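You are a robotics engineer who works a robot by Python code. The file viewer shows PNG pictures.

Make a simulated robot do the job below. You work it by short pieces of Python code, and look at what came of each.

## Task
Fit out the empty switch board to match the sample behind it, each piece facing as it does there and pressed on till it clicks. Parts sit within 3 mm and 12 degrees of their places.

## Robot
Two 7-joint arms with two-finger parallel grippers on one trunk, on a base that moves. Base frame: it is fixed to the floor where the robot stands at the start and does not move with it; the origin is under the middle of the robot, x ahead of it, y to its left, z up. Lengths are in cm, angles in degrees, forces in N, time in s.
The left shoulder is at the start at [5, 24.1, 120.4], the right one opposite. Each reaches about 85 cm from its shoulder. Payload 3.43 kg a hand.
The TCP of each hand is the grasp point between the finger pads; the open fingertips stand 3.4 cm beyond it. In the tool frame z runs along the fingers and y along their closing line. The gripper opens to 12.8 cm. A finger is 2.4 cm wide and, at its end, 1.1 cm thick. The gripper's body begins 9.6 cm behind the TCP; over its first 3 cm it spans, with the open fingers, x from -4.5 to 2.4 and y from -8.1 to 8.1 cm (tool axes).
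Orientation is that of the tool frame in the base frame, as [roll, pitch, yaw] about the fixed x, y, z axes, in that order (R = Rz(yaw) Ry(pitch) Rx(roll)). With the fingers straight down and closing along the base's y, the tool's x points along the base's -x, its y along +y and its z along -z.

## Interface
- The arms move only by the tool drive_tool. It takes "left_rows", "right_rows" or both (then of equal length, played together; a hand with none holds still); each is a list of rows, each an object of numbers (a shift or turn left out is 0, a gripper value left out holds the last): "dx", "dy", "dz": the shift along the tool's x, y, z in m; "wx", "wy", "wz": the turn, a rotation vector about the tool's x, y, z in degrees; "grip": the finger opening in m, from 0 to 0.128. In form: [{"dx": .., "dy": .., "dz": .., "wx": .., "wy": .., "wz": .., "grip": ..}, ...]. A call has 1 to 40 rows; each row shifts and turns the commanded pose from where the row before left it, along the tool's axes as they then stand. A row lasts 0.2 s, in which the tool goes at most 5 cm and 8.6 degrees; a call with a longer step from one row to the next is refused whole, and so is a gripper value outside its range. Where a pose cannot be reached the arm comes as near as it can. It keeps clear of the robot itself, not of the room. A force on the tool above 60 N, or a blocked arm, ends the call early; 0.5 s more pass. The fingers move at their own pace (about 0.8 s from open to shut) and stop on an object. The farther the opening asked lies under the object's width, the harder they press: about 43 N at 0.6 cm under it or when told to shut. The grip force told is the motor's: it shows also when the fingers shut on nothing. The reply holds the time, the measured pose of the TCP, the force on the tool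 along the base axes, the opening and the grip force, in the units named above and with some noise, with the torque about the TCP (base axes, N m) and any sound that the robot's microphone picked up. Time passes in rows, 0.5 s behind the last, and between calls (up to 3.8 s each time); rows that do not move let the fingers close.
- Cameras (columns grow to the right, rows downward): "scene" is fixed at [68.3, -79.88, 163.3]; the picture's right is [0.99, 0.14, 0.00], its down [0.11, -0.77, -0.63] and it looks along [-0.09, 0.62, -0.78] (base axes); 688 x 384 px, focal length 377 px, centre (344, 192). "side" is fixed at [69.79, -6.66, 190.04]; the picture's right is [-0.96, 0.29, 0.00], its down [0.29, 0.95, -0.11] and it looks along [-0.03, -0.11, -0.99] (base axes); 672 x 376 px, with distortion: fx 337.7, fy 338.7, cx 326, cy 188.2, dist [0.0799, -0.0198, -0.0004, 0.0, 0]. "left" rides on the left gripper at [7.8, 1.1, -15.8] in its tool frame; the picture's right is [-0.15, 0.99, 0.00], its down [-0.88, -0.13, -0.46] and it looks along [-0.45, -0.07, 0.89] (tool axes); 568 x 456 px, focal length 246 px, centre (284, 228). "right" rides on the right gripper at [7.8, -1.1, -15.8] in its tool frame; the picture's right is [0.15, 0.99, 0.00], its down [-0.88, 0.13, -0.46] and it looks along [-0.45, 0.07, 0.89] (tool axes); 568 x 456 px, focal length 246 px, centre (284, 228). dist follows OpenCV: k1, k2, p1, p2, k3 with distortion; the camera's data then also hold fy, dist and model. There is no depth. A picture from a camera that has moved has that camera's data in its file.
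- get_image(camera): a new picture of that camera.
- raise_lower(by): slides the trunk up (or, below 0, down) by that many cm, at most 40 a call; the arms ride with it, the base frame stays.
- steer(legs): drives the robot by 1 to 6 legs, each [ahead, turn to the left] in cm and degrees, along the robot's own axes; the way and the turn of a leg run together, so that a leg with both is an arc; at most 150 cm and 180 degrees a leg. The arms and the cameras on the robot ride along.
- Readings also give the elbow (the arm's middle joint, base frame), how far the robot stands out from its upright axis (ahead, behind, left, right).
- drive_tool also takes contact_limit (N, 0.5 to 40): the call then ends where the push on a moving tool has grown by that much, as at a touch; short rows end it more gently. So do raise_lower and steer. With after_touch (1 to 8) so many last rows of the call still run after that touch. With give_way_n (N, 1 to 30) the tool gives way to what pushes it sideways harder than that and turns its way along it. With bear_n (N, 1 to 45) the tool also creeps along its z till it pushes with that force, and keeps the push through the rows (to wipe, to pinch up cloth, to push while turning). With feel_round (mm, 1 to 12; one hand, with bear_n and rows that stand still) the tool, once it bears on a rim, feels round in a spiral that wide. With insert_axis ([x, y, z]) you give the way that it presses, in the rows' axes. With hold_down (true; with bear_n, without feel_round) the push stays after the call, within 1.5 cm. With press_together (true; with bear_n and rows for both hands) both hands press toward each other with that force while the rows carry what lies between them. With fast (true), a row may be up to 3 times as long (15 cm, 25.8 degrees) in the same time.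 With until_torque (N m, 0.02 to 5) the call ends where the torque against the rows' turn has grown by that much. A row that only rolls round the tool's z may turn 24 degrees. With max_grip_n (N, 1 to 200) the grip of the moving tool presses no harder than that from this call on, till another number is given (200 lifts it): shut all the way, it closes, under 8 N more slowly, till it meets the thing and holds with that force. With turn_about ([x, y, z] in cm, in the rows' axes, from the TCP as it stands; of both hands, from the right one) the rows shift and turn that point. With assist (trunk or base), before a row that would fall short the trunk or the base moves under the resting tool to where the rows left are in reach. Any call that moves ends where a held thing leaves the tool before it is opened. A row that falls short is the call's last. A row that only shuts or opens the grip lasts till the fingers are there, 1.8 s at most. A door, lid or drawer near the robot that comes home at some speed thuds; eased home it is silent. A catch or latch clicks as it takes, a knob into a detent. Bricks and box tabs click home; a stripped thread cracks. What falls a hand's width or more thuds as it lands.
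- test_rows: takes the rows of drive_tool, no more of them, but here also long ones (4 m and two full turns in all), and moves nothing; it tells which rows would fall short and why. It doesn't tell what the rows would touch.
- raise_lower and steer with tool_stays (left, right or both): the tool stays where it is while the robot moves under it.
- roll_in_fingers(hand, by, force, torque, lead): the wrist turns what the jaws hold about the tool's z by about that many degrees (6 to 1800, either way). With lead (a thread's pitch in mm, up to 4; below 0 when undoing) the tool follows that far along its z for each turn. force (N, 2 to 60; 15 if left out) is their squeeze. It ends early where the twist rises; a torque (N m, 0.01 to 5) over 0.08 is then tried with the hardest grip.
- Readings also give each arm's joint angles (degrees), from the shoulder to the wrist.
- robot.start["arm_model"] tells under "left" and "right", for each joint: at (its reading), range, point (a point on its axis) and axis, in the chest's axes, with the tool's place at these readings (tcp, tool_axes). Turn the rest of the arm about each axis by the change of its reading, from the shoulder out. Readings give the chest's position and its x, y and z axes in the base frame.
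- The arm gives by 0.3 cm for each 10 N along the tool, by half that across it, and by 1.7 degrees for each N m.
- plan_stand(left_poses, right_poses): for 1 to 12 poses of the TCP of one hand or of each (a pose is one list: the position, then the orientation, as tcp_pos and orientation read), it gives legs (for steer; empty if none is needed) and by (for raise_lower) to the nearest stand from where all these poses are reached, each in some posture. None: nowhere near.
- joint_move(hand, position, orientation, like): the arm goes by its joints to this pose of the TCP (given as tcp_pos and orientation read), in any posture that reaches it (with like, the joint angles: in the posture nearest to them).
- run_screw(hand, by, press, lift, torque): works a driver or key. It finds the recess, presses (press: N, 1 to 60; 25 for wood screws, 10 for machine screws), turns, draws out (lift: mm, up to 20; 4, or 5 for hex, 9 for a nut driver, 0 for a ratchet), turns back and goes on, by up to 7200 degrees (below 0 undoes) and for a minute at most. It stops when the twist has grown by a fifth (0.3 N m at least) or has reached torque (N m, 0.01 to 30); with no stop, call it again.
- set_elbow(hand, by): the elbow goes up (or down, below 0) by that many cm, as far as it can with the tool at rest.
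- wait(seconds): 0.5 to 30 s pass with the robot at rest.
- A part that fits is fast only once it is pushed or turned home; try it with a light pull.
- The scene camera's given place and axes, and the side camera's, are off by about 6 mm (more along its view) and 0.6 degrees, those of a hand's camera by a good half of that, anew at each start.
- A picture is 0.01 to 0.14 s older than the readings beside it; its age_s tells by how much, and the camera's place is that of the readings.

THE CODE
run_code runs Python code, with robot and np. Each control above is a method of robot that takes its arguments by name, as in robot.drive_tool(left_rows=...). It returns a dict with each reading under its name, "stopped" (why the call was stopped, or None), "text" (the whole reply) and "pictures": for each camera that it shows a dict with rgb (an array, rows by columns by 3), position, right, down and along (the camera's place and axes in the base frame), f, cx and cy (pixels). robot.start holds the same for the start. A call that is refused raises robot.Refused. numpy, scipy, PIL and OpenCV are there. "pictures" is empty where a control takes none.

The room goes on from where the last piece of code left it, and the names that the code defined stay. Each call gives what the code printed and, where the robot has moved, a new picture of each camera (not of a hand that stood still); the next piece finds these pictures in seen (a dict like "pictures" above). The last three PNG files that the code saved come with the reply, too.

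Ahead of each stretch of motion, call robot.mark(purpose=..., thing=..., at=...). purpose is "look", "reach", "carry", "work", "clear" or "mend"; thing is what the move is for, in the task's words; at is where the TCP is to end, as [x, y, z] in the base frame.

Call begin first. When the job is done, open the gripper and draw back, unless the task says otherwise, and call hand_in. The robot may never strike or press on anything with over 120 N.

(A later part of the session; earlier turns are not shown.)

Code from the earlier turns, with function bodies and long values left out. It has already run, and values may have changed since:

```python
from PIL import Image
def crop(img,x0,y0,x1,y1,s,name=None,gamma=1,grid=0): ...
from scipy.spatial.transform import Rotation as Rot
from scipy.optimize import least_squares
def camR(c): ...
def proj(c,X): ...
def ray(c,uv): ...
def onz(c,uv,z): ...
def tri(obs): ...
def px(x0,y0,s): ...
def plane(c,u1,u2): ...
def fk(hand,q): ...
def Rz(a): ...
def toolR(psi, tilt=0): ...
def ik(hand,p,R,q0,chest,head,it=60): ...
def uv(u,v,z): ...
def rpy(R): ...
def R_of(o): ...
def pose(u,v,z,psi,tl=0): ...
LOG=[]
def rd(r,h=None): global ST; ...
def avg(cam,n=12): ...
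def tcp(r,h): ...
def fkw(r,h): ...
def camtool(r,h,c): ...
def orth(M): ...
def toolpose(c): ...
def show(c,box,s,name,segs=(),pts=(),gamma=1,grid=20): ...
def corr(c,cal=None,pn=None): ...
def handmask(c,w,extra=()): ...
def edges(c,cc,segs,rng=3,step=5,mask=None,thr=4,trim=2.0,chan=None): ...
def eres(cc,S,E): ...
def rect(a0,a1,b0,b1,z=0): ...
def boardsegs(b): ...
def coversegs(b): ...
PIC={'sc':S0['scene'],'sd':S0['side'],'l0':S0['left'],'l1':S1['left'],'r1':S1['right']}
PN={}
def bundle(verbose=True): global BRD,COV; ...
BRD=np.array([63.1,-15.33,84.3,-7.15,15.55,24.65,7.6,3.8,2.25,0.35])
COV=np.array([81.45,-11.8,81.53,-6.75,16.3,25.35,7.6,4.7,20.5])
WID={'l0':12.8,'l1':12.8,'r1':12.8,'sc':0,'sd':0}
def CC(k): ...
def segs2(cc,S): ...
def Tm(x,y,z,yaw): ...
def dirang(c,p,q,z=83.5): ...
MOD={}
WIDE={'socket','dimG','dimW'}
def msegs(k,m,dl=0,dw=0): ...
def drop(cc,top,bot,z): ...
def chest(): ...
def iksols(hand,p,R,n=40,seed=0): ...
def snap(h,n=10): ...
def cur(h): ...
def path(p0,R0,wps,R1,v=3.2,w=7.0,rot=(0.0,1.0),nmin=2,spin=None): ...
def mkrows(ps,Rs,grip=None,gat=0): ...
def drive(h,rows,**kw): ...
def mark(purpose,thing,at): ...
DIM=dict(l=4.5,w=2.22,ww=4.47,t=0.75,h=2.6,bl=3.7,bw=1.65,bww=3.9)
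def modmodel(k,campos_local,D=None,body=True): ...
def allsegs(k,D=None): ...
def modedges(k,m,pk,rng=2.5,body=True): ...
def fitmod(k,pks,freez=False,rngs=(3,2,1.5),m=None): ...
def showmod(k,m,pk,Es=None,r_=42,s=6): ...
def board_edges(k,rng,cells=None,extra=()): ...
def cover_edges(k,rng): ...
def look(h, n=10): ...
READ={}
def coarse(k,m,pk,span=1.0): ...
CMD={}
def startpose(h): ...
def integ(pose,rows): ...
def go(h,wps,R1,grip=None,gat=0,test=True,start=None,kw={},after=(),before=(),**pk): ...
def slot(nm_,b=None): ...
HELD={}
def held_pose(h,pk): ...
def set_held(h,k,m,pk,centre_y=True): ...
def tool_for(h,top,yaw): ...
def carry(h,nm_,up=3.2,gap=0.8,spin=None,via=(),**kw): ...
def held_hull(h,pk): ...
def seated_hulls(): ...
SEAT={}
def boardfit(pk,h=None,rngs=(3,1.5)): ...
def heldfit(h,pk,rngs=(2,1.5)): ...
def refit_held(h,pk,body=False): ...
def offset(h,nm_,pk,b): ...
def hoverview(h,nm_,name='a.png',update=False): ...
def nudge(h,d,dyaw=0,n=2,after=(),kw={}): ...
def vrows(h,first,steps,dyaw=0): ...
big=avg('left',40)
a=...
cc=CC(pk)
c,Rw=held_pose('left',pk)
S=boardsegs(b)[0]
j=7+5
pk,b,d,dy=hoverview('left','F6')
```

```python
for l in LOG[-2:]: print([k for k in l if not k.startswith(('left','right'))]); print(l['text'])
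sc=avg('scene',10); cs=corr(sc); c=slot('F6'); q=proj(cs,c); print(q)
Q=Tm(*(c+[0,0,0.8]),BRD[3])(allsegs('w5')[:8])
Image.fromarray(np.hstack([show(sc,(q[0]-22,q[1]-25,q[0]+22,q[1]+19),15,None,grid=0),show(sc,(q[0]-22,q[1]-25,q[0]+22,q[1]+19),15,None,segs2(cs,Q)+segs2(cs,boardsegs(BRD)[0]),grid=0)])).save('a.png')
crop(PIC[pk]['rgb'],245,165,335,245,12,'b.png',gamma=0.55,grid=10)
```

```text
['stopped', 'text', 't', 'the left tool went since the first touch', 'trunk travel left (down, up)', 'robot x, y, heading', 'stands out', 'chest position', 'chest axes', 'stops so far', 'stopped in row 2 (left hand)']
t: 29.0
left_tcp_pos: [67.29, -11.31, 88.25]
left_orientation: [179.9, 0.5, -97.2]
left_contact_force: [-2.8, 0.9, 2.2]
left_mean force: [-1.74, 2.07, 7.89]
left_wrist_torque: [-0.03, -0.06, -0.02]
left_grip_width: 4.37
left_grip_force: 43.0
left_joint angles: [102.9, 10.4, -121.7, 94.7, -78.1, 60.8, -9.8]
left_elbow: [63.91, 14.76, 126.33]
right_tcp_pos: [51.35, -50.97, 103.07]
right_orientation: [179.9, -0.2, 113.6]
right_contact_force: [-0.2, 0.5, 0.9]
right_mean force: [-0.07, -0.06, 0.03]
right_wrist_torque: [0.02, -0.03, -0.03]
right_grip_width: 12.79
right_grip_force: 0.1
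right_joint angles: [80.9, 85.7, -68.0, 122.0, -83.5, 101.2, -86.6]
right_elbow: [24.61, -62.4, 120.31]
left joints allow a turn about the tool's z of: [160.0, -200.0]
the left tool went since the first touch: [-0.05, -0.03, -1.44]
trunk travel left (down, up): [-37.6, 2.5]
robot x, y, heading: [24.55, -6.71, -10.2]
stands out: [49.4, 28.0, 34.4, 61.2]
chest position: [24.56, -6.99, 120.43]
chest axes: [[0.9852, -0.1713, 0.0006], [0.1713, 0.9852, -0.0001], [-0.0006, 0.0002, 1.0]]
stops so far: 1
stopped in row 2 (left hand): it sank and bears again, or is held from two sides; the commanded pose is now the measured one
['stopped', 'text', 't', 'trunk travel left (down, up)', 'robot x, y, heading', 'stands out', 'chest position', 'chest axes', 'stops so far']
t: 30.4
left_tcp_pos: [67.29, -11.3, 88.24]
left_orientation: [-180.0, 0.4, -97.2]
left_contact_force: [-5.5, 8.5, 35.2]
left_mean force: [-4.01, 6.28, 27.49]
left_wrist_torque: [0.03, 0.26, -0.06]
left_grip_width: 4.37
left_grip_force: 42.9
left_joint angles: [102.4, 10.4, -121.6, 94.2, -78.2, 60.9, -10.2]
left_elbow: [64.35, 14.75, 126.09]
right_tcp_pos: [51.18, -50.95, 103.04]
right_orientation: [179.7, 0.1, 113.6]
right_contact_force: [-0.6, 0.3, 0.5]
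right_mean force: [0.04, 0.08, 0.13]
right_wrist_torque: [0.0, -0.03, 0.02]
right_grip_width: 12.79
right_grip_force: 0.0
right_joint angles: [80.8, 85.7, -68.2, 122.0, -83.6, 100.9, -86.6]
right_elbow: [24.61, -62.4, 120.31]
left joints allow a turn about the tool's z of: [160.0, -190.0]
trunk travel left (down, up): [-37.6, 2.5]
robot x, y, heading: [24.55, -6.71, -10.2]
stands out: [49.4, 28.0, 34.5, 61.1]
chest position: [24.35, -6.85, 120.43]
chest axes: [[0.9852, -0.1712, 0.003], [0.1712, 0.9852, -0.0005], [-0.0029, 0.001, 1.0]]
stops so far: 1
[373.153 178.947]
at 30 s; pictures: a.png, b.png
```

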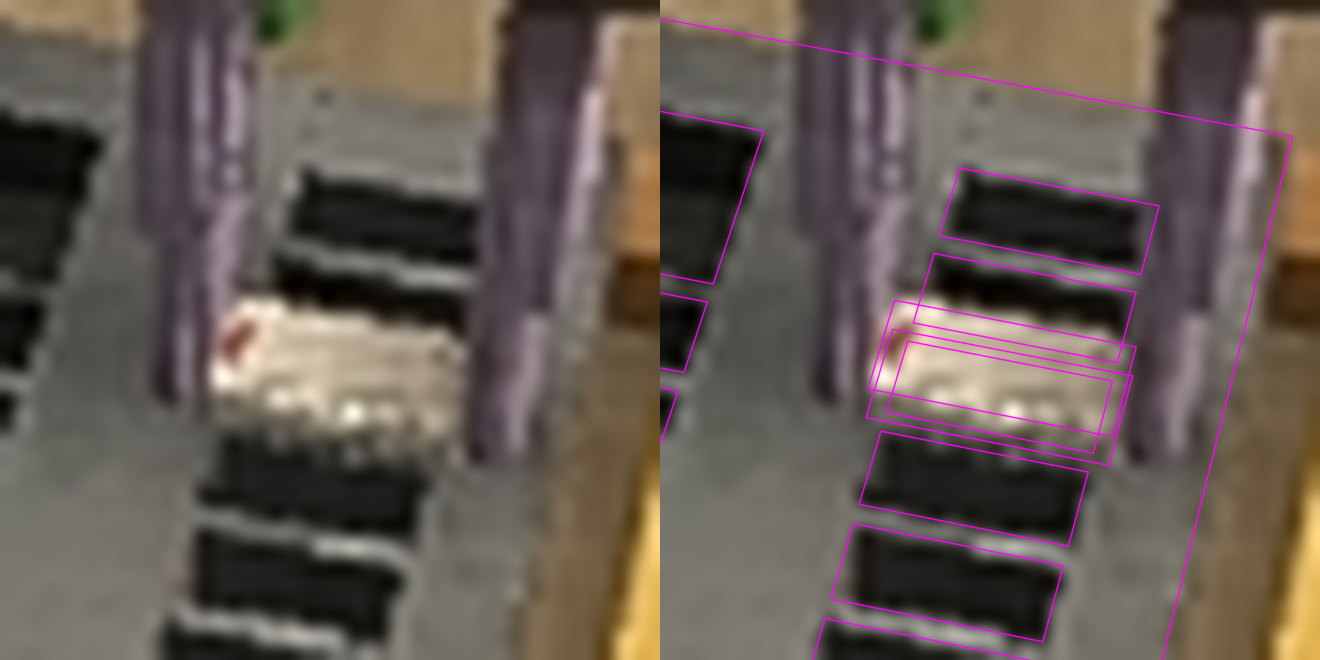

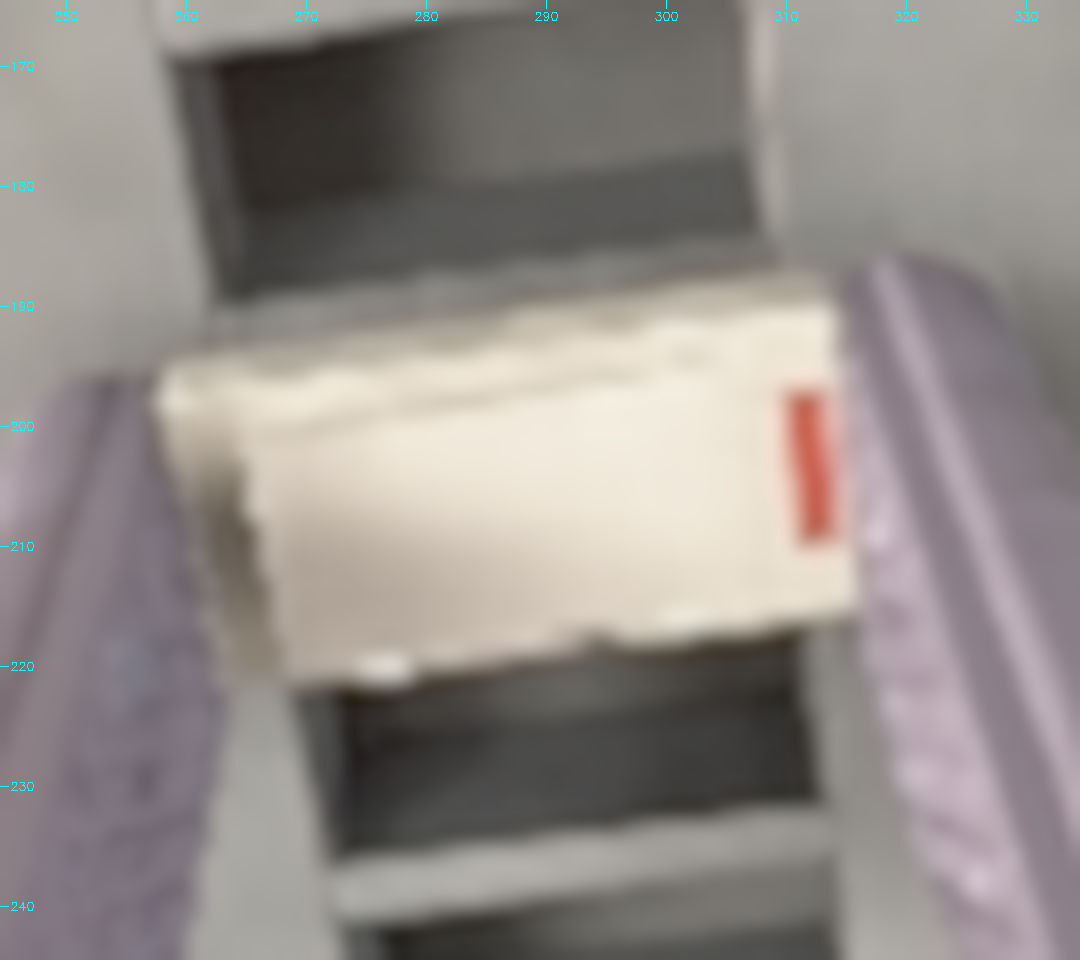

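```python
r=robot.wait(seconds=0.5); rd(r,'left'); print(r['left_mean force'])
if r['left_contact_force'][2]<6:
    r=drive('left',[{'dz':-0.001},{'dz':-0.001},{'dz':-0.001},{},{}]); print(r['left_mean force'])
    pk,b,d,dy=hoverview('left','F6')
```

```text
t 30.9 stopped None
  left [ 67.29 -11.3   88.24] uv [68.18  -2.658] [-180.0, 0.4, -97.2] F [-5.2, 8.6, 34.5] T [0.03, 0.24, -0.08] w 4.37 43.1 q [102.4, 10.5, -121.6, 94.2, -78.2, 60.9, -10.2]
[-5.09, 7.66, 34.3]
at 31 s; pictures: scene, side
```

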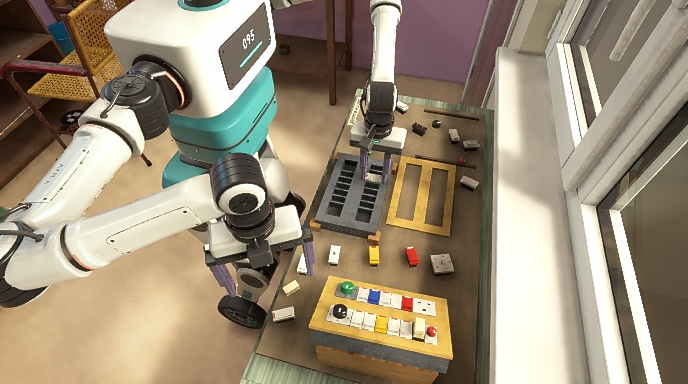

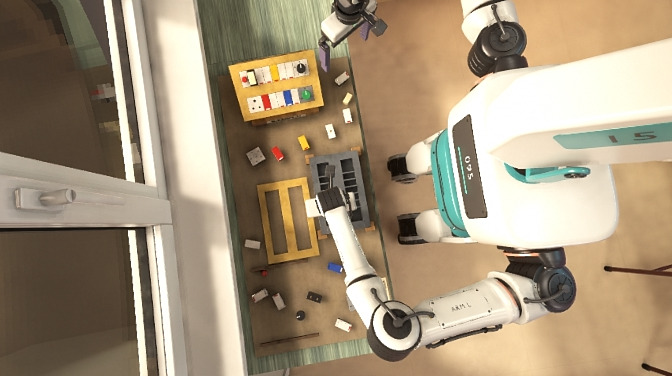

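```python
for i in range(5):
    F=ST['left_contact_force'][2]
    if F<-4: break
    s=0.3 if i==0 else min(0.6,(F+6)*0.028)
    r=drive('left',[{'dz':-s/200},{'dz':-s/200}])
    if r['left_tcp_pos'][2]>88.5: break
pk,b,d,dy=hoverview('left','F6')
```

```text
t 31.6 stopped None
  left [ 67.29 -11.3   88.24] uv [68.18  -2.658] [-180.0, 0.4, -97.2] F [-5.2, 8.0, 24.6] T [-0.04, 0.13, -0.03] w 4.37 43.4 q [102.5, 10.5, -121.5, 94.4, -78.4, 61.0, -10.0]
  >> ["left joints allow a turn about the tool's z of: [160.0, -190.0]", 'stops so far: 1']
t 32.2 stopped None
  left [ 67.29 -11.3   88.24] uv [68.18  -2.658] [-180.0, 0.4, -97.2] F [-3.1, 3.5, 13.8] T [-0.01, 0.05, -0.03] w 4.37 42.7 q [102.6, 10.6, -121.5, 94.6, -78.4, 60.9, -9.9]
  >> ["left joints allow a turn about the tool's z of: [160.0, -190.0]", 'stops so far: 1']
t 32.8 stopped None
  left [ 67.29 -11.32  88.25] uv [68.183 -2.678] [180.0, 0.5, -97.3] F [-2.0, 1.6, -0.3] T [-0.07, -0.09, 0.0] w 4.37 43.1 q [102.7, 10.4, -121.5, 94.7, -78.4, 61.1, -9.7]
  >> ["left joints allow a turn about the tool's z of: [160.0, -200.0]", 'stops so far: 1']
t 33.3 stopped None
  left [ 67.29 -11.32  88.25] uv [68.183 -2.678] [180.0, 0.6, -97.3] F [-3.0, 1.5, -1.9] T [-0.03, -0.08, 0.04] w 4.37 43.5 q [102.7, 10.4, -121.5, 94.7, -78.4, 61.1, -9.6]
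  >> ["left joints allow a turn about the tool's z of: [160.0, -200.0]", 'stops so far: 1']
t 34.0 stopped None
  left [ 67.36 -11.27  88.4 ] uv [68.246 -2.62 ] [179.8, 0.7, -97.2] F [-2.3, 2.0, -5.0] T [0.06, 0.07, -0.02] w 4.37 42.4 q [102.7, 10.4, -121.3, 94.5, -78.1, 61.5, -9.9]
  >> ["left joints allow a turn about the tool's z of: [160.0, -200.0]", 'stops so far: 1']
board d [-0.123  0.046  0.042  0.04 ] bias 0.16 n 254 rms 0.19
held d(x,z,bias) [-0.028 -0.    -0.031] n 13 rms 0.17
to pocket: du,dv,dz [ 0.042 -0.015  1.593] dyaw -0.05 tilt [ 0.197 -0.387]
at 34 s; pictures: scene, side, a.png
```

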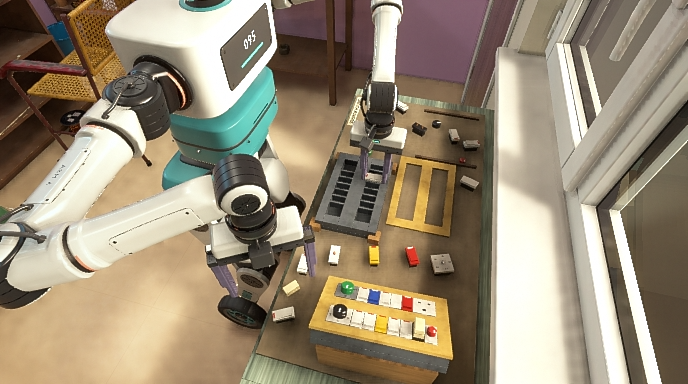

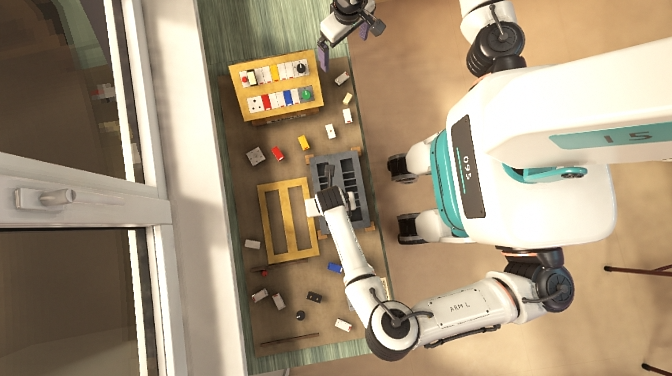

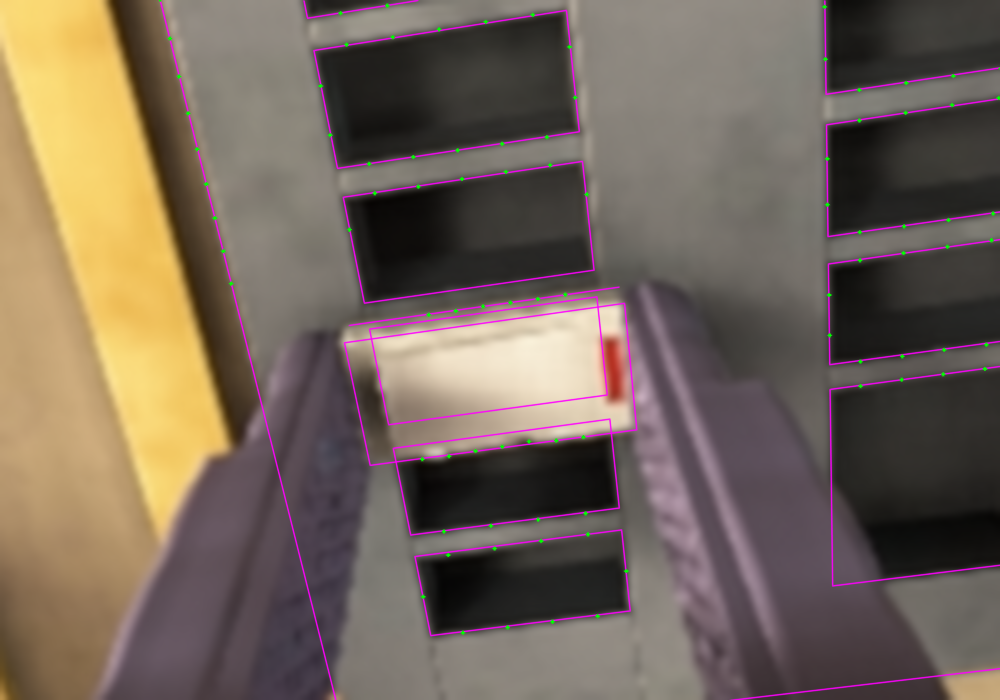

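```python
def fitdims(k,pks):
    m=MOD[k].copy(); D=dict(DIM); keys=['l','ww' if k in WIDE else 'w','t','h','bl','bww' if k in WIDE else 'bw']
    Es={}
    for pk_ in pks:
        cc=CC(pk_); mm,_=fitmod(k,[pk_],m=m); tag=modmodel(k,(cc['position']-mm[:3])@Rz(mm[3])); S=Tm(*mm)(allsegs(k)); 
        tag2=tag+[t-4 for t in tag if 4<=t<8 and np.linalg.norm(proj(cc,S[t].mean(0))-proj(cc,S[t-4].mean(0)))>4]
        E_=edges(PIC[pk_],cc,(S[tag2],[0]*len(tag2)),rng=1.5,step=4,mask=handmask(PIC[pk_],WID[pk_]),thr=4,trim=2.5); E_[:,0]=np.array(tag2)[E_[:,0].astype(int)]; Es[pk_]=(E_,mm)
    def f(x):
        D.update(zip(keys,x[:6])); r=[(x[:6]-[DIM[a] for a in keys])/0.3]
        for i,pk_ in enumerate(pks):
            E_,mm=Es[pk_]; y=x[6+3*i:9+3*i]; r.append(eres(CC(pk_),Tm(y[0],y[1],mm[2],y[2])(allsegs(k,D)),E_)/0.3)
        return np.concatenate(r)
    s=least_squares(f,np.r_[[DIM[a] for a in keys],np.concatenate([Es[p_][1][[0,1,3]] for p_ in pks])],loss='soft_l1')
    print('DIMS',k,dict(zip(keys,s.x[:6].round(2))),np.sqrt(np.diag(np.linalg.inv(s.jac.T@s.jac)))[:6])
fitdims('blank',['l2','l11','l12','l13','l16'])
fitdims('dimG',['l2','l11','l12'])
fitdims('red',['r2']); fitdims('yellow',['r2']); fitdims('dimW',['r2'])
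Image.fromarray(np.hstack([crop(PIC['l16']['rgb'],30,255,105,315,10,grid=10),crop(PIC['l12']['rgb'],30,140,120,200,10,grid=10)])).save('a.png')
```

```text
blank [ 93.736  -7.638  83.5   -27.065] d [-0.05   0.022 -0.     0.11 ] bias 0.08 n [23] rms 0.07
blank [ 93.72   -7.633  83.5   -27.372] d [-0.067  0.027 -0.    -0.197] bias 0.04 n [25] rms 0.1
blank [ 93.73   -7.549  83.5   -27.276] d [-0.056  0.111 -0.    -0.101] bias -0.03 n [31] rms 0.16
blank [ 93.646  -7.335  83.5   -26.646] d [-0.14   0.325 -0.     0.529] bias 0.04 n [21] rms 0.09
blank [ 93.529  -7.621  83.5   -26.907] d [-0.258  0.039 -0.     0.268] bias -0.02 n [24] rms 0.15
DIMS blank {'l': np.float64(4.52), 'w': np.float64(2.22), 't': np.float64(0.77), 'h': np.float64(2.55), 'bl': np.float64(3.72), 'bw': np.float64(1.61)} [0.012 0.006 0.012 0.095 0.142 0.176]
dimG [ 68.196  18.003  83.5   -92.462] d [-0.098  0.097 -0.    -0.015] bias -0.13 n [38] rms 0.27
dimG [ 68.275  17.96   83.5   -92.595] d [-0.018  0.055 -0.    -0.148] bias -0.2 n [50] rms 0.33
dimG [ 68.214  18.133  83.5   -92.604] d [-0.079  0.228 -0.    -0.157] bias -0.1 n [43] rms 0.2
DIMS dimG {'l': np.float64(4.5), 'ww': np.float64(4.42), 't': np.float64(0.75), 'h': np.float64(2.61), 'bl': np.float64(3.59), 'bww': np.float64(3.86)} [0.007 0.008 0.009 0.078 0.102 0.063]
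red [ 78.602 -32.966  83.5   -72.116] d [ 0.061 -0.002  0.    -1.396] bias 0.06 n [18] rms 0.21
DIMS red {'l': np.float64(4.47), 'w': np.float64(2.25), 't': np.float64(0.81), 'h': np.float64(2.62), 'bl': np.float64(3.7), 'bw': np.float64(1.66)} [0.037 0.03  0.03  0.151 0.3   0.261]
yellow [ 69.492 -33.926  83.5   -82.895] d [-0.046  0.097 -0.    -0.252] bias -0.05 n [22] rms 0.09
DIMS yellow {'l': np.float64(4.46), 'w': np.float64(2.22), 't': np.float64(0.79), 'h': np.float64(2.61), 'bl': np.float64(3.7), 'bw': np.float64(1.66)} [0.055 0.15  0.24  0.206 0.3   0.239]
dimW [ 85.592 -34.072  83.5    14.122] d [0.018 0.136 0.    0.422] bias 0.07 n [21] rms 0.08
DIMS dimW {'l': np.float64(4.54), 'ww': np.float64(4.48), 't': np.float64(0.81), 'h': np.float64(2.61), 'bl': np.float64(3.7), 'bww': np.float64(3.9)} [0.033 0.03  0.027 0.135 0.269 0.3  ]
at 34 s; pictures: a.png
```

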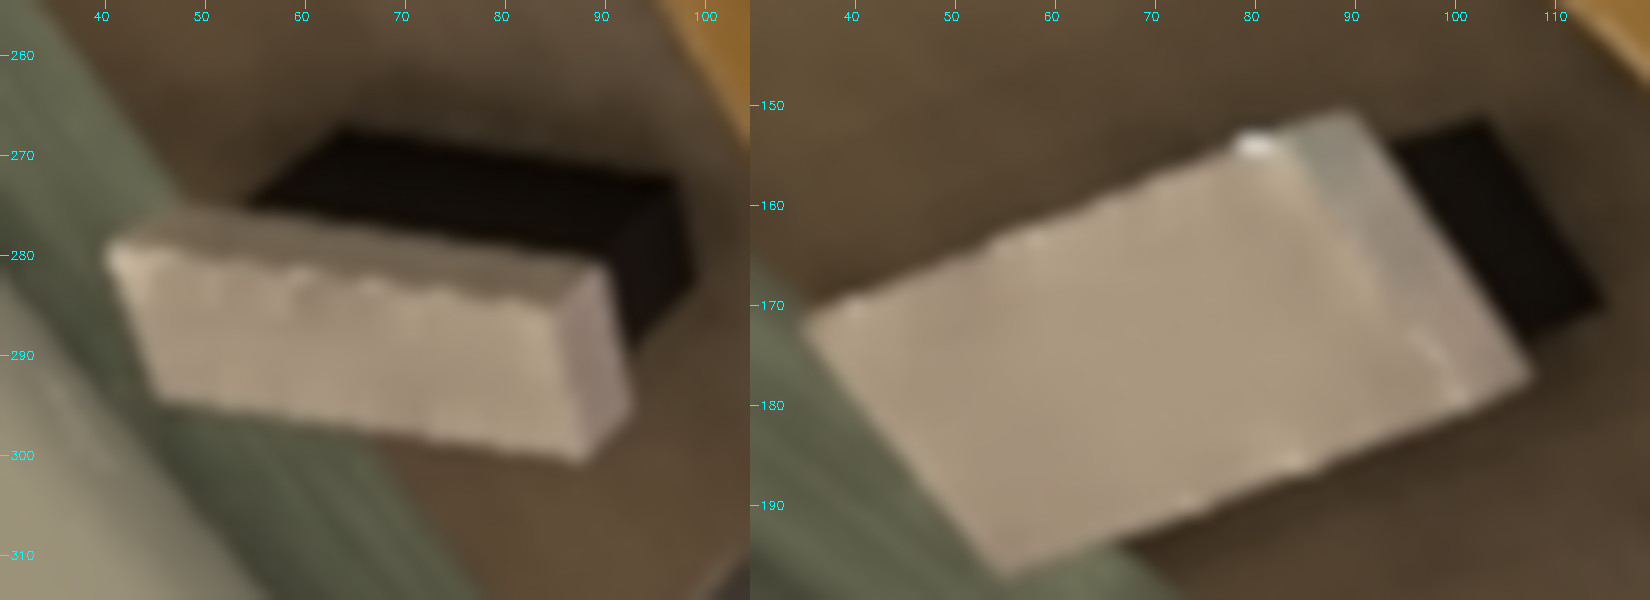

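```python
Z1=px(30,255,10);Z2=px(30,140,10)
obs={'l16':[Z1(337,126),Z1(679,179),Z1(698,288)],'l12':[Z2(740,116),Z2(857,302)]}
mm={k_:fitmod('blank',[k_])[0] for k_ in obs}
def f(x):
    r=[]
    for k_,o in obs.items():
        C_=np.array([[a*x[0]/2,b_*x[1]/2,-x[2]] for a in(-1,1) for b_ in(-1,1)]); q=proj(CC(k_),Tm(*mm[k_])(C_))
        for u_ in o: dd=q-u_; r+=list(dd[np.argmin((dd**2).sum(1))])
    return r
s=least_squares(f,[3.7,1.65,2.6]); print(s.x,s.fun)
# pocket depth from the floor's edge in the board picture
show(PIC['l13'],(225,0,420,130),7,'a.png',segs2(CC('l13'),boardsegs(boardfit('l13')[0])[0]-[0,0,1.8]),gamma=0.6)
```

```text
blank [ 93.529  -7.621  83.5   -26.907] d [-0.258  0.039 -0.     0.268] bias -0.02 n [24] rms 0.15
blank [ 93.73   -7.549  83.5   -27.276] d [-0.056  0.111 -0.    -0.101] bias -0.03 n [31] rms 0.16
[3.789 1.637 2.534] [-0.039  0.175 -0.048  0.023  0.179 -0.244 -0.213  0.19   0.244  0.126]
board d [-0.081  0.162 -0.002  0.167] bias 0.09 n 241 rms 0.14
at 34 s; pictures: a.png
```

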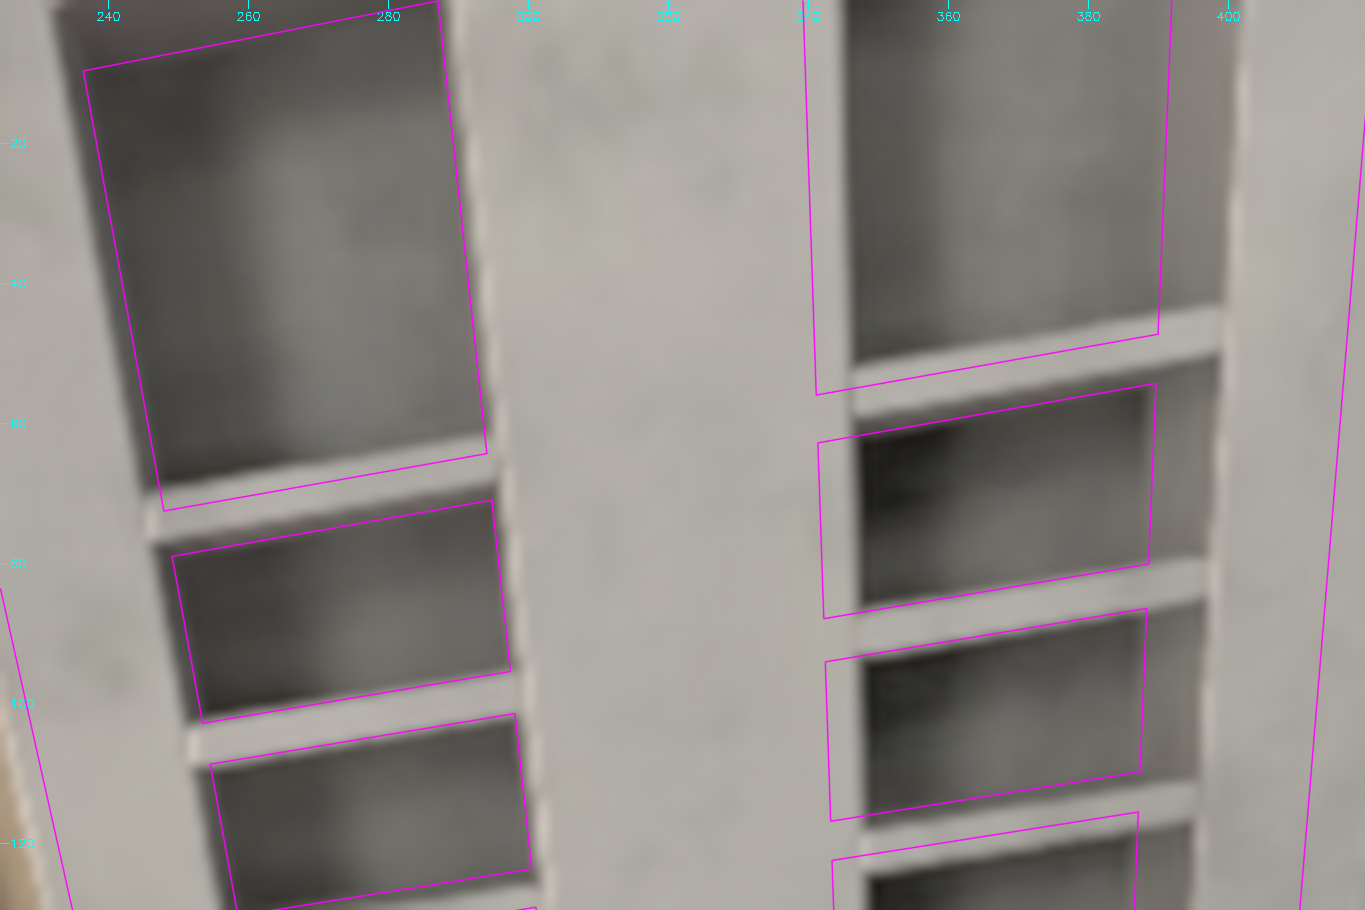

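```python
print([k for k in PIC])
def campose_by(pk_,which):
    c=PIC[pk_]
    if which=='board': E_=boardfit(pk_,'left')[1]; S=boardsegs(BRD)[0]
    else: E_=cover_edges(pk_,4); S=coversegs(COV)[0]
    s=least_squares(lambda x:np.r_[eres(corr(c,None,x),S,E_)/0.3,x/[1,1,1,1,1,1]],np.zeros(6),loss='soft_l1')
    p,R=toolpose(c); R=Rot.from_rotvec(np.radians(s.x[3:])).as_matrix()@R
    return np.r_[p+s.x[:3],rpy(R)]
import io,contextlib
for pk_ in ['l14','l15','l16','l17','l18']:
    with contextlib.redirect_stdout(io.StringIO()): a=campose_by(pk_,'board'); b_=campose_by(pk_,'cover')
    print(pk_,a,b_,a[:3]-b_[:3])
c=PIC['l18']; p,R=toolpose(c); cc=CC('l18'); sg=[]
for sy in(-1,1):
    w=4.37/2; q=proj(cc,np.array([[1.2,w*sy,-3],[1.2,w*sy,3.4],[-1.2,w*sy,3.4],[-1.2,w*sy,-3],[1.2,(w+1.1)*sy,3.4]])@R.T+p); sg+=[(q[0],q[1]),(q[1],q[2]),(q[2],q[3]),(q[1],q[4])]
show(PIC['l12'],(235,170,345,250),11,'a.png',sg,gamma=0.6)
```

```text
['sc', 'sd', 'l0', 'l1', 'r1', 'r2', 'l2', 'l11', 'l12', 'l13', 'l14', 'l15', 'l16', 'l17', 'l18']
l14 [ 67.324 -11.287  90.313 179.85    0.074 -96.974] [ 67.326 -11.256  90.337 179.921  -0.026 -97.028] [-0.002 -0.031 -0.024]
l15 [ 67.428 -11.347  89.8   179.847   0.09  -97.472] [ 67.438 -11.33   89.81  179.918   0.021 -97.507] [-0.01  -0.016 -0.01 ]
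l16 [ 67.341 -11.327  88.343 179.852   0.546 -96.972] [ 67.382 -11.357  88.335 179.998   0.445 -97.165] [-0.041  0.031  0.008]
l17 [ 67.342 -11.315  88.335 179.885   0.363 -96.982] [ 67.377 -11.347  88.348 179.99    0.294 -97.164] [-0.035  0.032 -0.013]
l18 [ 67.364 -11.31   88.351 179.643   0.324 -97.05 ] [ 67.406 -11.388  88.481 179.79    0.65  -97.104] [-0.043  0.078 -0.13 ]
at 34 s; pictures: a.png
```

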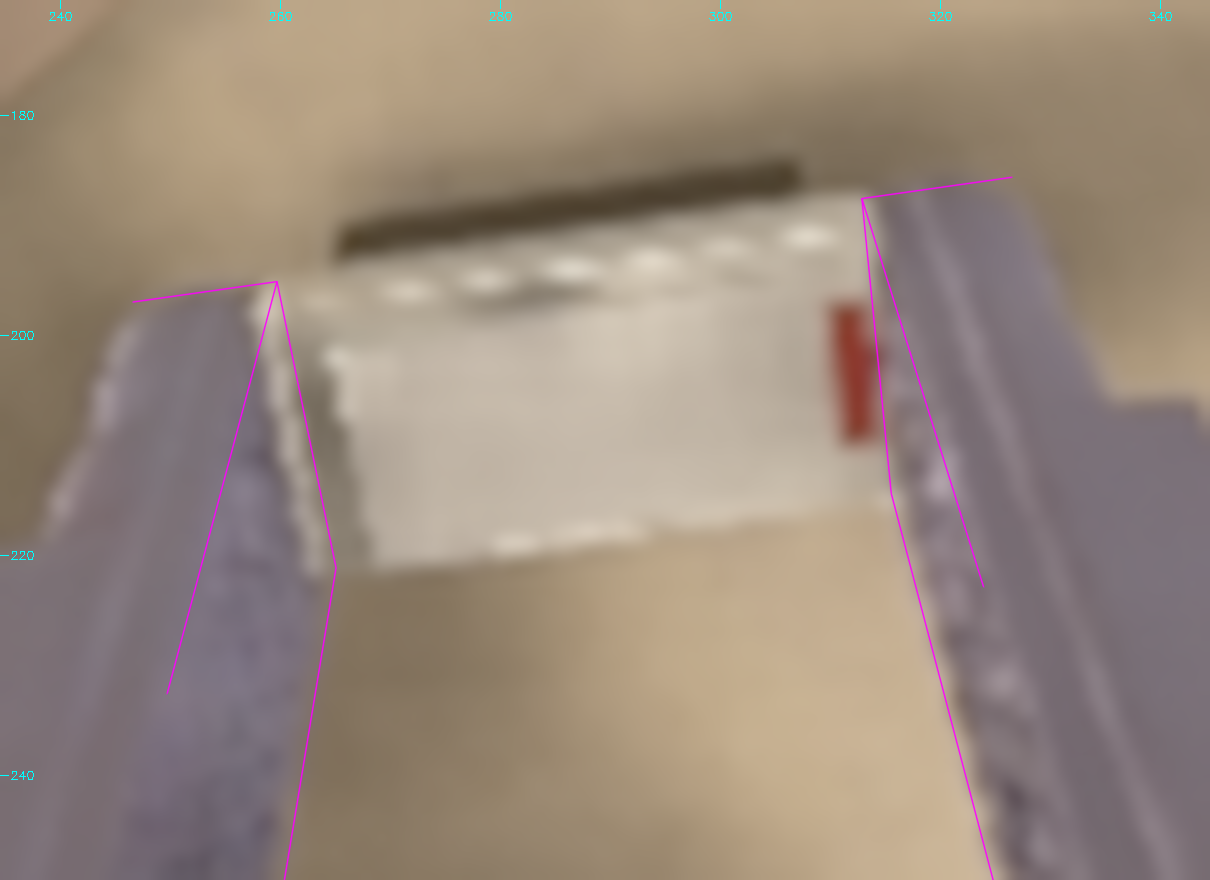

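```python
DIM.update(t=0.76,h=2.55,bl=3.79,bw=1.68,bww=3.93)
SEAT['F6']='w5'; HELD.pop('left')
mark('clear','white rocker switch',slot('F6')+[0,0,7])
drive('left',[{'dz':0.0018},{'grip':0.064}])
CMD['left']=cur('left')
def tohover(h,k,psi,xoff=0.0,gap=2.0,grip=6.4,zt=93.2,tilt=0,spin=None,thing=None,lift=2.2,**kw):
    m=MOD[k]; R=toolR(psi,tilt); tg=grasp_tcp(m,R,xoff)+[0,0,gap+0.58]
    p0,R0=startpose(h); d=tg-p0; d[2]=0
    wps=([p0+[0,0,lift]] if lift else [])+[np.r_[(p0+0.25*d)[:2],max(zt,p0[2]-0.25*(p0[2]-zt)) if lift else max(zt,p0[2]-0.3*(p0[2]-zt))],np.r_[(p0+0.85*d)[:2],max(zt-1,tg[2]+2)],tg]
    mark('reach',thing or k,tg-[0,0,gap+0.58])
    return go(h,wps,R,grip=grip,rot=(0.15 if lift else 0,0.92),spin=spin,after=[{}],**kw)
def grasp_tcp(m,R,xoff,depth=0.58):
    # fingertip centre 'depth' under the flange top, part xoff toward the camera side
    xh=R[:,0].copy(); xh[2]=0; xh/=np.linalg.norm(xh)
    return np.r_[m[:2],m[2]-depth]-xoff*xh-3.4*R[:,2]
def seepart(h,k,name='a.png',span=0.6):
    pk=look(h); m0=coarse(k,MOD[k],pk,span); m,Es=fitmod(k,[pk],m=m0,rngs=(2,1.5)); print('shift',m-MOD[k])
    Image.fromarray(np.hstack([showmod(k,m,pk,Es,r_=55,s=6),crop(PIC[pk]['rgb'],230,140,340,250,6,gamma=0.6)])).save(name); return pk,m
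MOD['holder']=np.array([79.8,13.12,83.5,-35.0])
tohover('left','holder',MOD['holder'][3]-90,xoff=0.35,gap=2.4,thing='fuse holder')
pk,m=seepart('left','holder')
```

```text
t 35.1 stopped None
  left [ 67.29 -11.32  88.34] uv [68.183 -2.678] [179.8, 0.7, -97.2] F [0.3, -0.4, 0.1] T [-0.01, -0.01, 0.0] w 6.38 0.1 q [102.6, 10.3, -121.3, 94.2, -78.0, 61.5, -10.0]
  >> ["left joints allow a turn about the tool's z of: [160.0, -200.0]", 'stops so far: 1']
t 38.4 stopped None
  left [80.   13.54 89.11] uv [77.631 23.595] [-179.8, -0.1, -124.9] F [-0.7, -0.3, -0.2] T [0.0, 0.0, -0.02] w 6.38 0.0 q [102.9, 44.8, -124.3, 87.2, -78.7, 65.6, -77.9]
  >> ["left joints allow a turn about the tool's z of: [90.0, -250.0]", 'stops so far: 1']
  err [-0.004  0.117 -0.068] [-0.208 -0.242  0.244] vsCMD [-0.006  0.115 -0.073] [-0.208 -0.242  0.244] read-cam [ 0.003  0.017 -0.122]
holder [ 79.684  13.018  83.5   -34.472] d [ 0.031  0.039 -0.     2.528] bias 0.49 n [22] rms 0.73
shift [-0.116 -0.102 -0.     0.528]
at 38 s; pictures: scene, left, side, a.png
```

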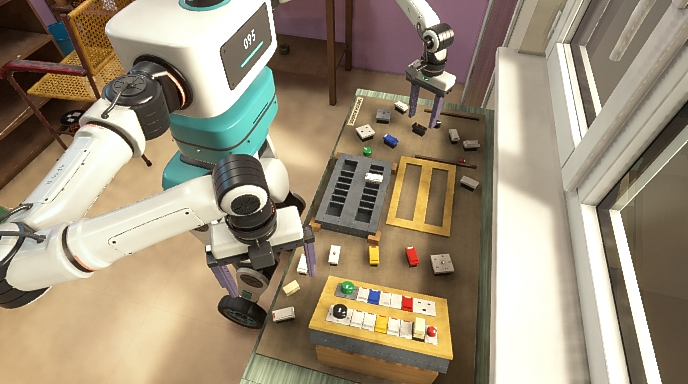

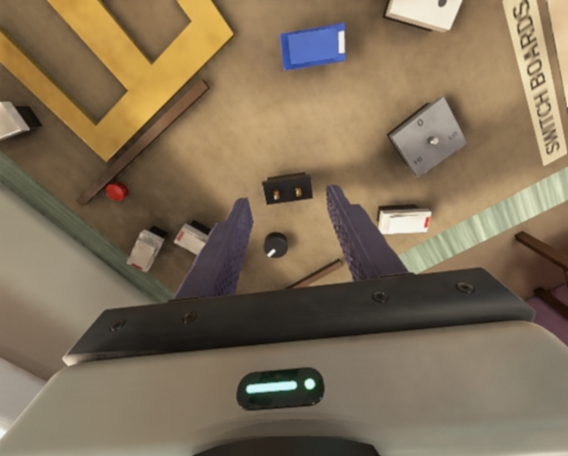

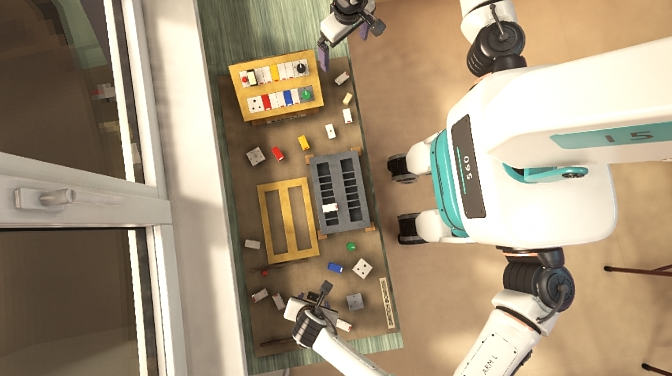

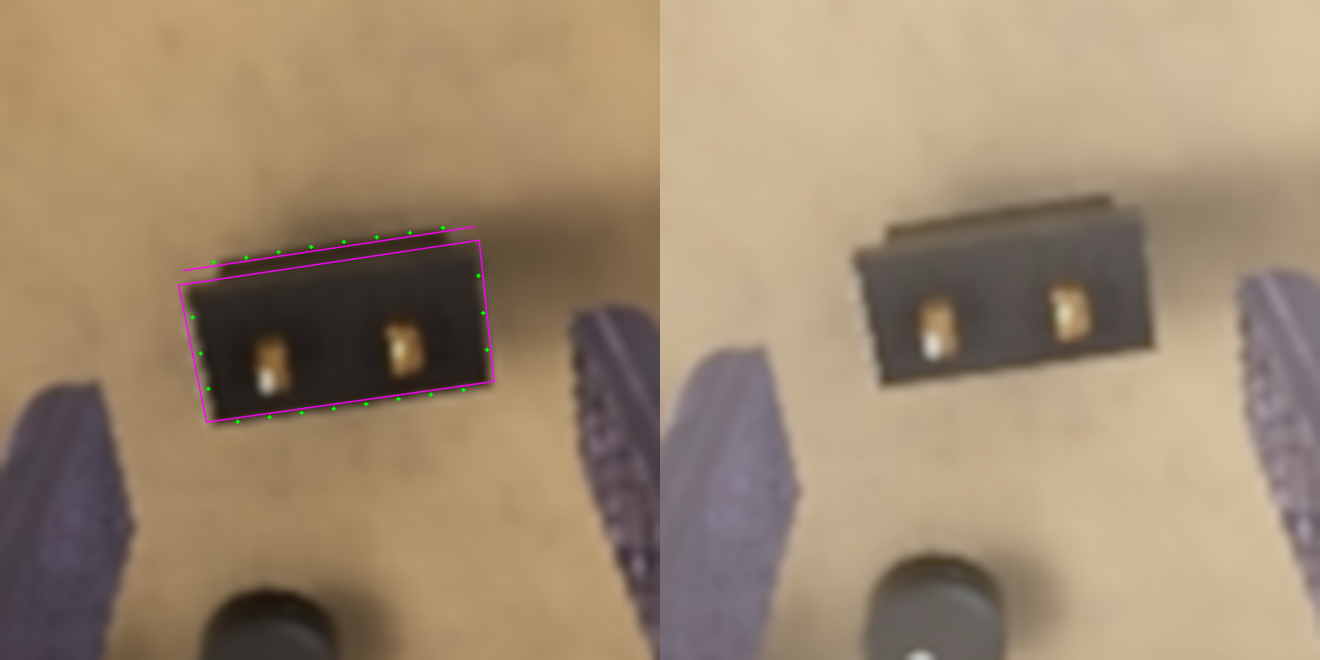

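```python
def modmodel(k,campos_local,D=None,body=True):
    D=D or DIM; w=D['ww'] if k in WIDE else D['w']; l=D['l']; tag=[]; top=rect(-l/2,l/2,-w/2,w/2)
    for i in range(4):
        n=np.cross(top[i][1]-top[i][0],[0,0,1]); n/=np.linalg.norm(n); d=campos_local-top[i].mean(0); s=n@d/d[2]
        if s<=0.02: tag.append(i)
        else:
            if not(k=='holder' and s>0.18): tag.append(4+i)
            if (body or k=='holder') and s>0.25: tag.append(8+i)
    return tag
def tp(pk):
    p,R=toolpose(PIC[pk]); pn=PN.get(pk,np.zeros(6)); return p+pn[:3],Rot.from_rotvec(np.radians(pn[3:])).as_matrix()@R
COVER_ON_TABLE=True
def register(pk,h):
    c=PIC[pk]; PN.pop(pk,None); p,R=toolpose(c); pr,Rr=tcp(READ[pk],h)
    x0=0.4*np.r_[pr-RB[h]-p,np.degrees(Rot.from_matrix(Rr@R.T).as_rotvec())]
    for rng in (3.5,1.5):
        E_=cover_edges(pk,rng) if COVER_ON_TABLE else np.zeros((0,7)); S=coversegs(COV)[0]
        s=least_squares(lambda x:np.r_[eres(corr(c,None,x),S,E_)/0.7,(x-x0)/[.07,.07,.07,.1,.1,.1]],x0,loss='soft_l1'); PN[pk]=s.x
    print('register',PN[pk],'n',len(E_))
RB={'left':np.array([-0.08,-0.06,-0.15]),'right':np.array([0.,0.,0.12])}
def seepart(h,k,name='a.png',span=0.6,pk=None):
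    pk=pk or look(h); register(pk,h); m0=coarse(k,MOD[k],pk,span); m,Es=fitmod(k,[pk],m=m0,rngs=(2,1.5)); print('shift',m-MOD[k])
    Image.fromarray(np.hstack([showmod(k,m,pk,Es,r_=55,s=6),crop(PIC[pk]['rgb'],230,140,340,250,6,gamma=0.6)])).save(name); return pk,m
def held_pose(h,pk):
    p,R=tp(pk); k,t,Rm=HELD[h]; return R@t+p,R@Rm
def set_held(h,k,m,pk):
    p,R=tp(pk); t=R.T@(m[:3]-p); Rm=R.T@Rz(m[3]); t[1]=0
    i=np.argmax(np.abs(Rm[1])); ax=Rm[:,i]; v=np.cross(ax,np.array([0,np.sign(ax[1]),0.])); Rm=Rot.from_rotvec(v).as_matrix()@Rm
    HELD[h]=(k,t,Rm); print('held',k,t,rpy(Rm))
def refit_held(h,pk,body=False):
    k,t,Rm=HELD[h]; cc=CC(pk); p,R=tp(pk); A_=allsegs(k); x=np.zeros(3)
    def pose(x): return p+R@(t+Rm@np.array([0,0,-x[1]])+x[0]*(np.array([1,0,0])-Rm[:,2]*Rm[0,2])),R@Rm
    white=k[0]=='w' or k in('ind','blank','socket','dimW','yellow')
    for rng in (2,1.5):
        c,Rw=pose(x); tag=modmodel(k,(cc['position']-c)@Rw,body=body); S=A_@Rw.T+c
        if k=='holder' and not body: tag=[g for g in tag if g<8]
        E_=edges(PIC[pk],cc,(S[tag],[0 if g>=8 or not white else -1 for g in tag]),rng=rng,step=5,mask=handmask(PIC[pk],WID[pk]),thr=3,trim=2.5); E_[:,0]=np.array(tag)[E_[:,0].astype(int)]
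        def f(x):
            c,Rw=pose(x); return np.r_[(eres(cc,A_@Rw.T+c,E_)+x[2]*np.where(E_[:,0]>=8,-1,1))/0.4,x/[.1,.02,.4]]
        s=least_squares(f,x,loss='soft_l1'); x=s.x
    print('held d(x,z,bias)',x,'n',len(E_),'rms',round(float(np.sqrt(np.mean(s.fun**2))*0.4),2))
    c,Rw=pose(x); return (k,R.T@(c-p),R.T@Rw),(A_@Rw.T+c)[sorted(set(tag)|{0,1,2,3})],E_
def grab(h,k,m,pk,psi,xoff,tilt=0,depth=0.58,name='b.png'):
    MOD[k]=m; R=toolR(psi,tilt); tg=grasp_tcp(m,R,xoff,depth); p,R0=tp(pk)
    go(h,[tg],R,v=1.1,start=(p,startpose(h)[1]),after=[{},{'grip':0.0}])
    pk2=look(h); register(pk2,h); set_held(h,k,m,pk2); hd,S,E_=refit_held(h,pk2,True); HELD[h]=hd; hd,S,E_=refit_held(h,pk2,True); HELD[h]=hd; print(hd[1])
    show(PIC[pk2],(235,150,345,250),6,name,segs2(CC(pk2),S),E_[:,2:4],grid=0); return pk2
pk,m=seepart('left','holder',pk=pk)
if np.hypot(*(m-MOD['holder'])[:2])<0.4: pk=grab('left','holder',m,pk,m[3]-90,0.35)
```

```text
register [ 0.039  0.044  0.015  0.     0.057 -0.04 ] n 36
holder [ 79.799  13.236  83.5   -34.502] d [ 0.009  0.061 -0.     0.498] bias -0.89 n [20] rms 0.38
shift [-0.001  0.116 -0.     0.498]
t 40.7 stopped None
  left [79.89 13.47 86.31] uv [77.531 23.512] [-179.9, -0.1, -124.9] F [0.0, -0.1, -0.4] T [0.01, 0.02, 0.0] w 4.38 42.5 q [99.4, 43.8, -124.6, 85.7, -80.2, 62.6, -77.6]
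  >> ["left joints allow a turn about the tool's z of: [90.0, -250.0]", 'stops so far: 1']
  err [-0.045 -0.017  0.059] [-0.133 -0.132 -0.216] vsCMD [-0.006  0.139  0.   ] [-0.217 -0.228 -0.119] read-cam [-0.063 -0.038 -0.069]
register [ 0.053  0.02   0.053 -0.014  0.025 -0.053] n 36
held holder [0.354 0.    2.933] [-179.939   -0.     -90.   ]
held d(x,z,bias) [ 0.03   0.008 -0.038] n 14 rms 0.3
held d(x,z,bias) [0.001 0.007 0.002] n 14 rms 0.29
[0.385 0.    2.948]
at 41 s; pictures: scene, left, side, a.png, b.png
```

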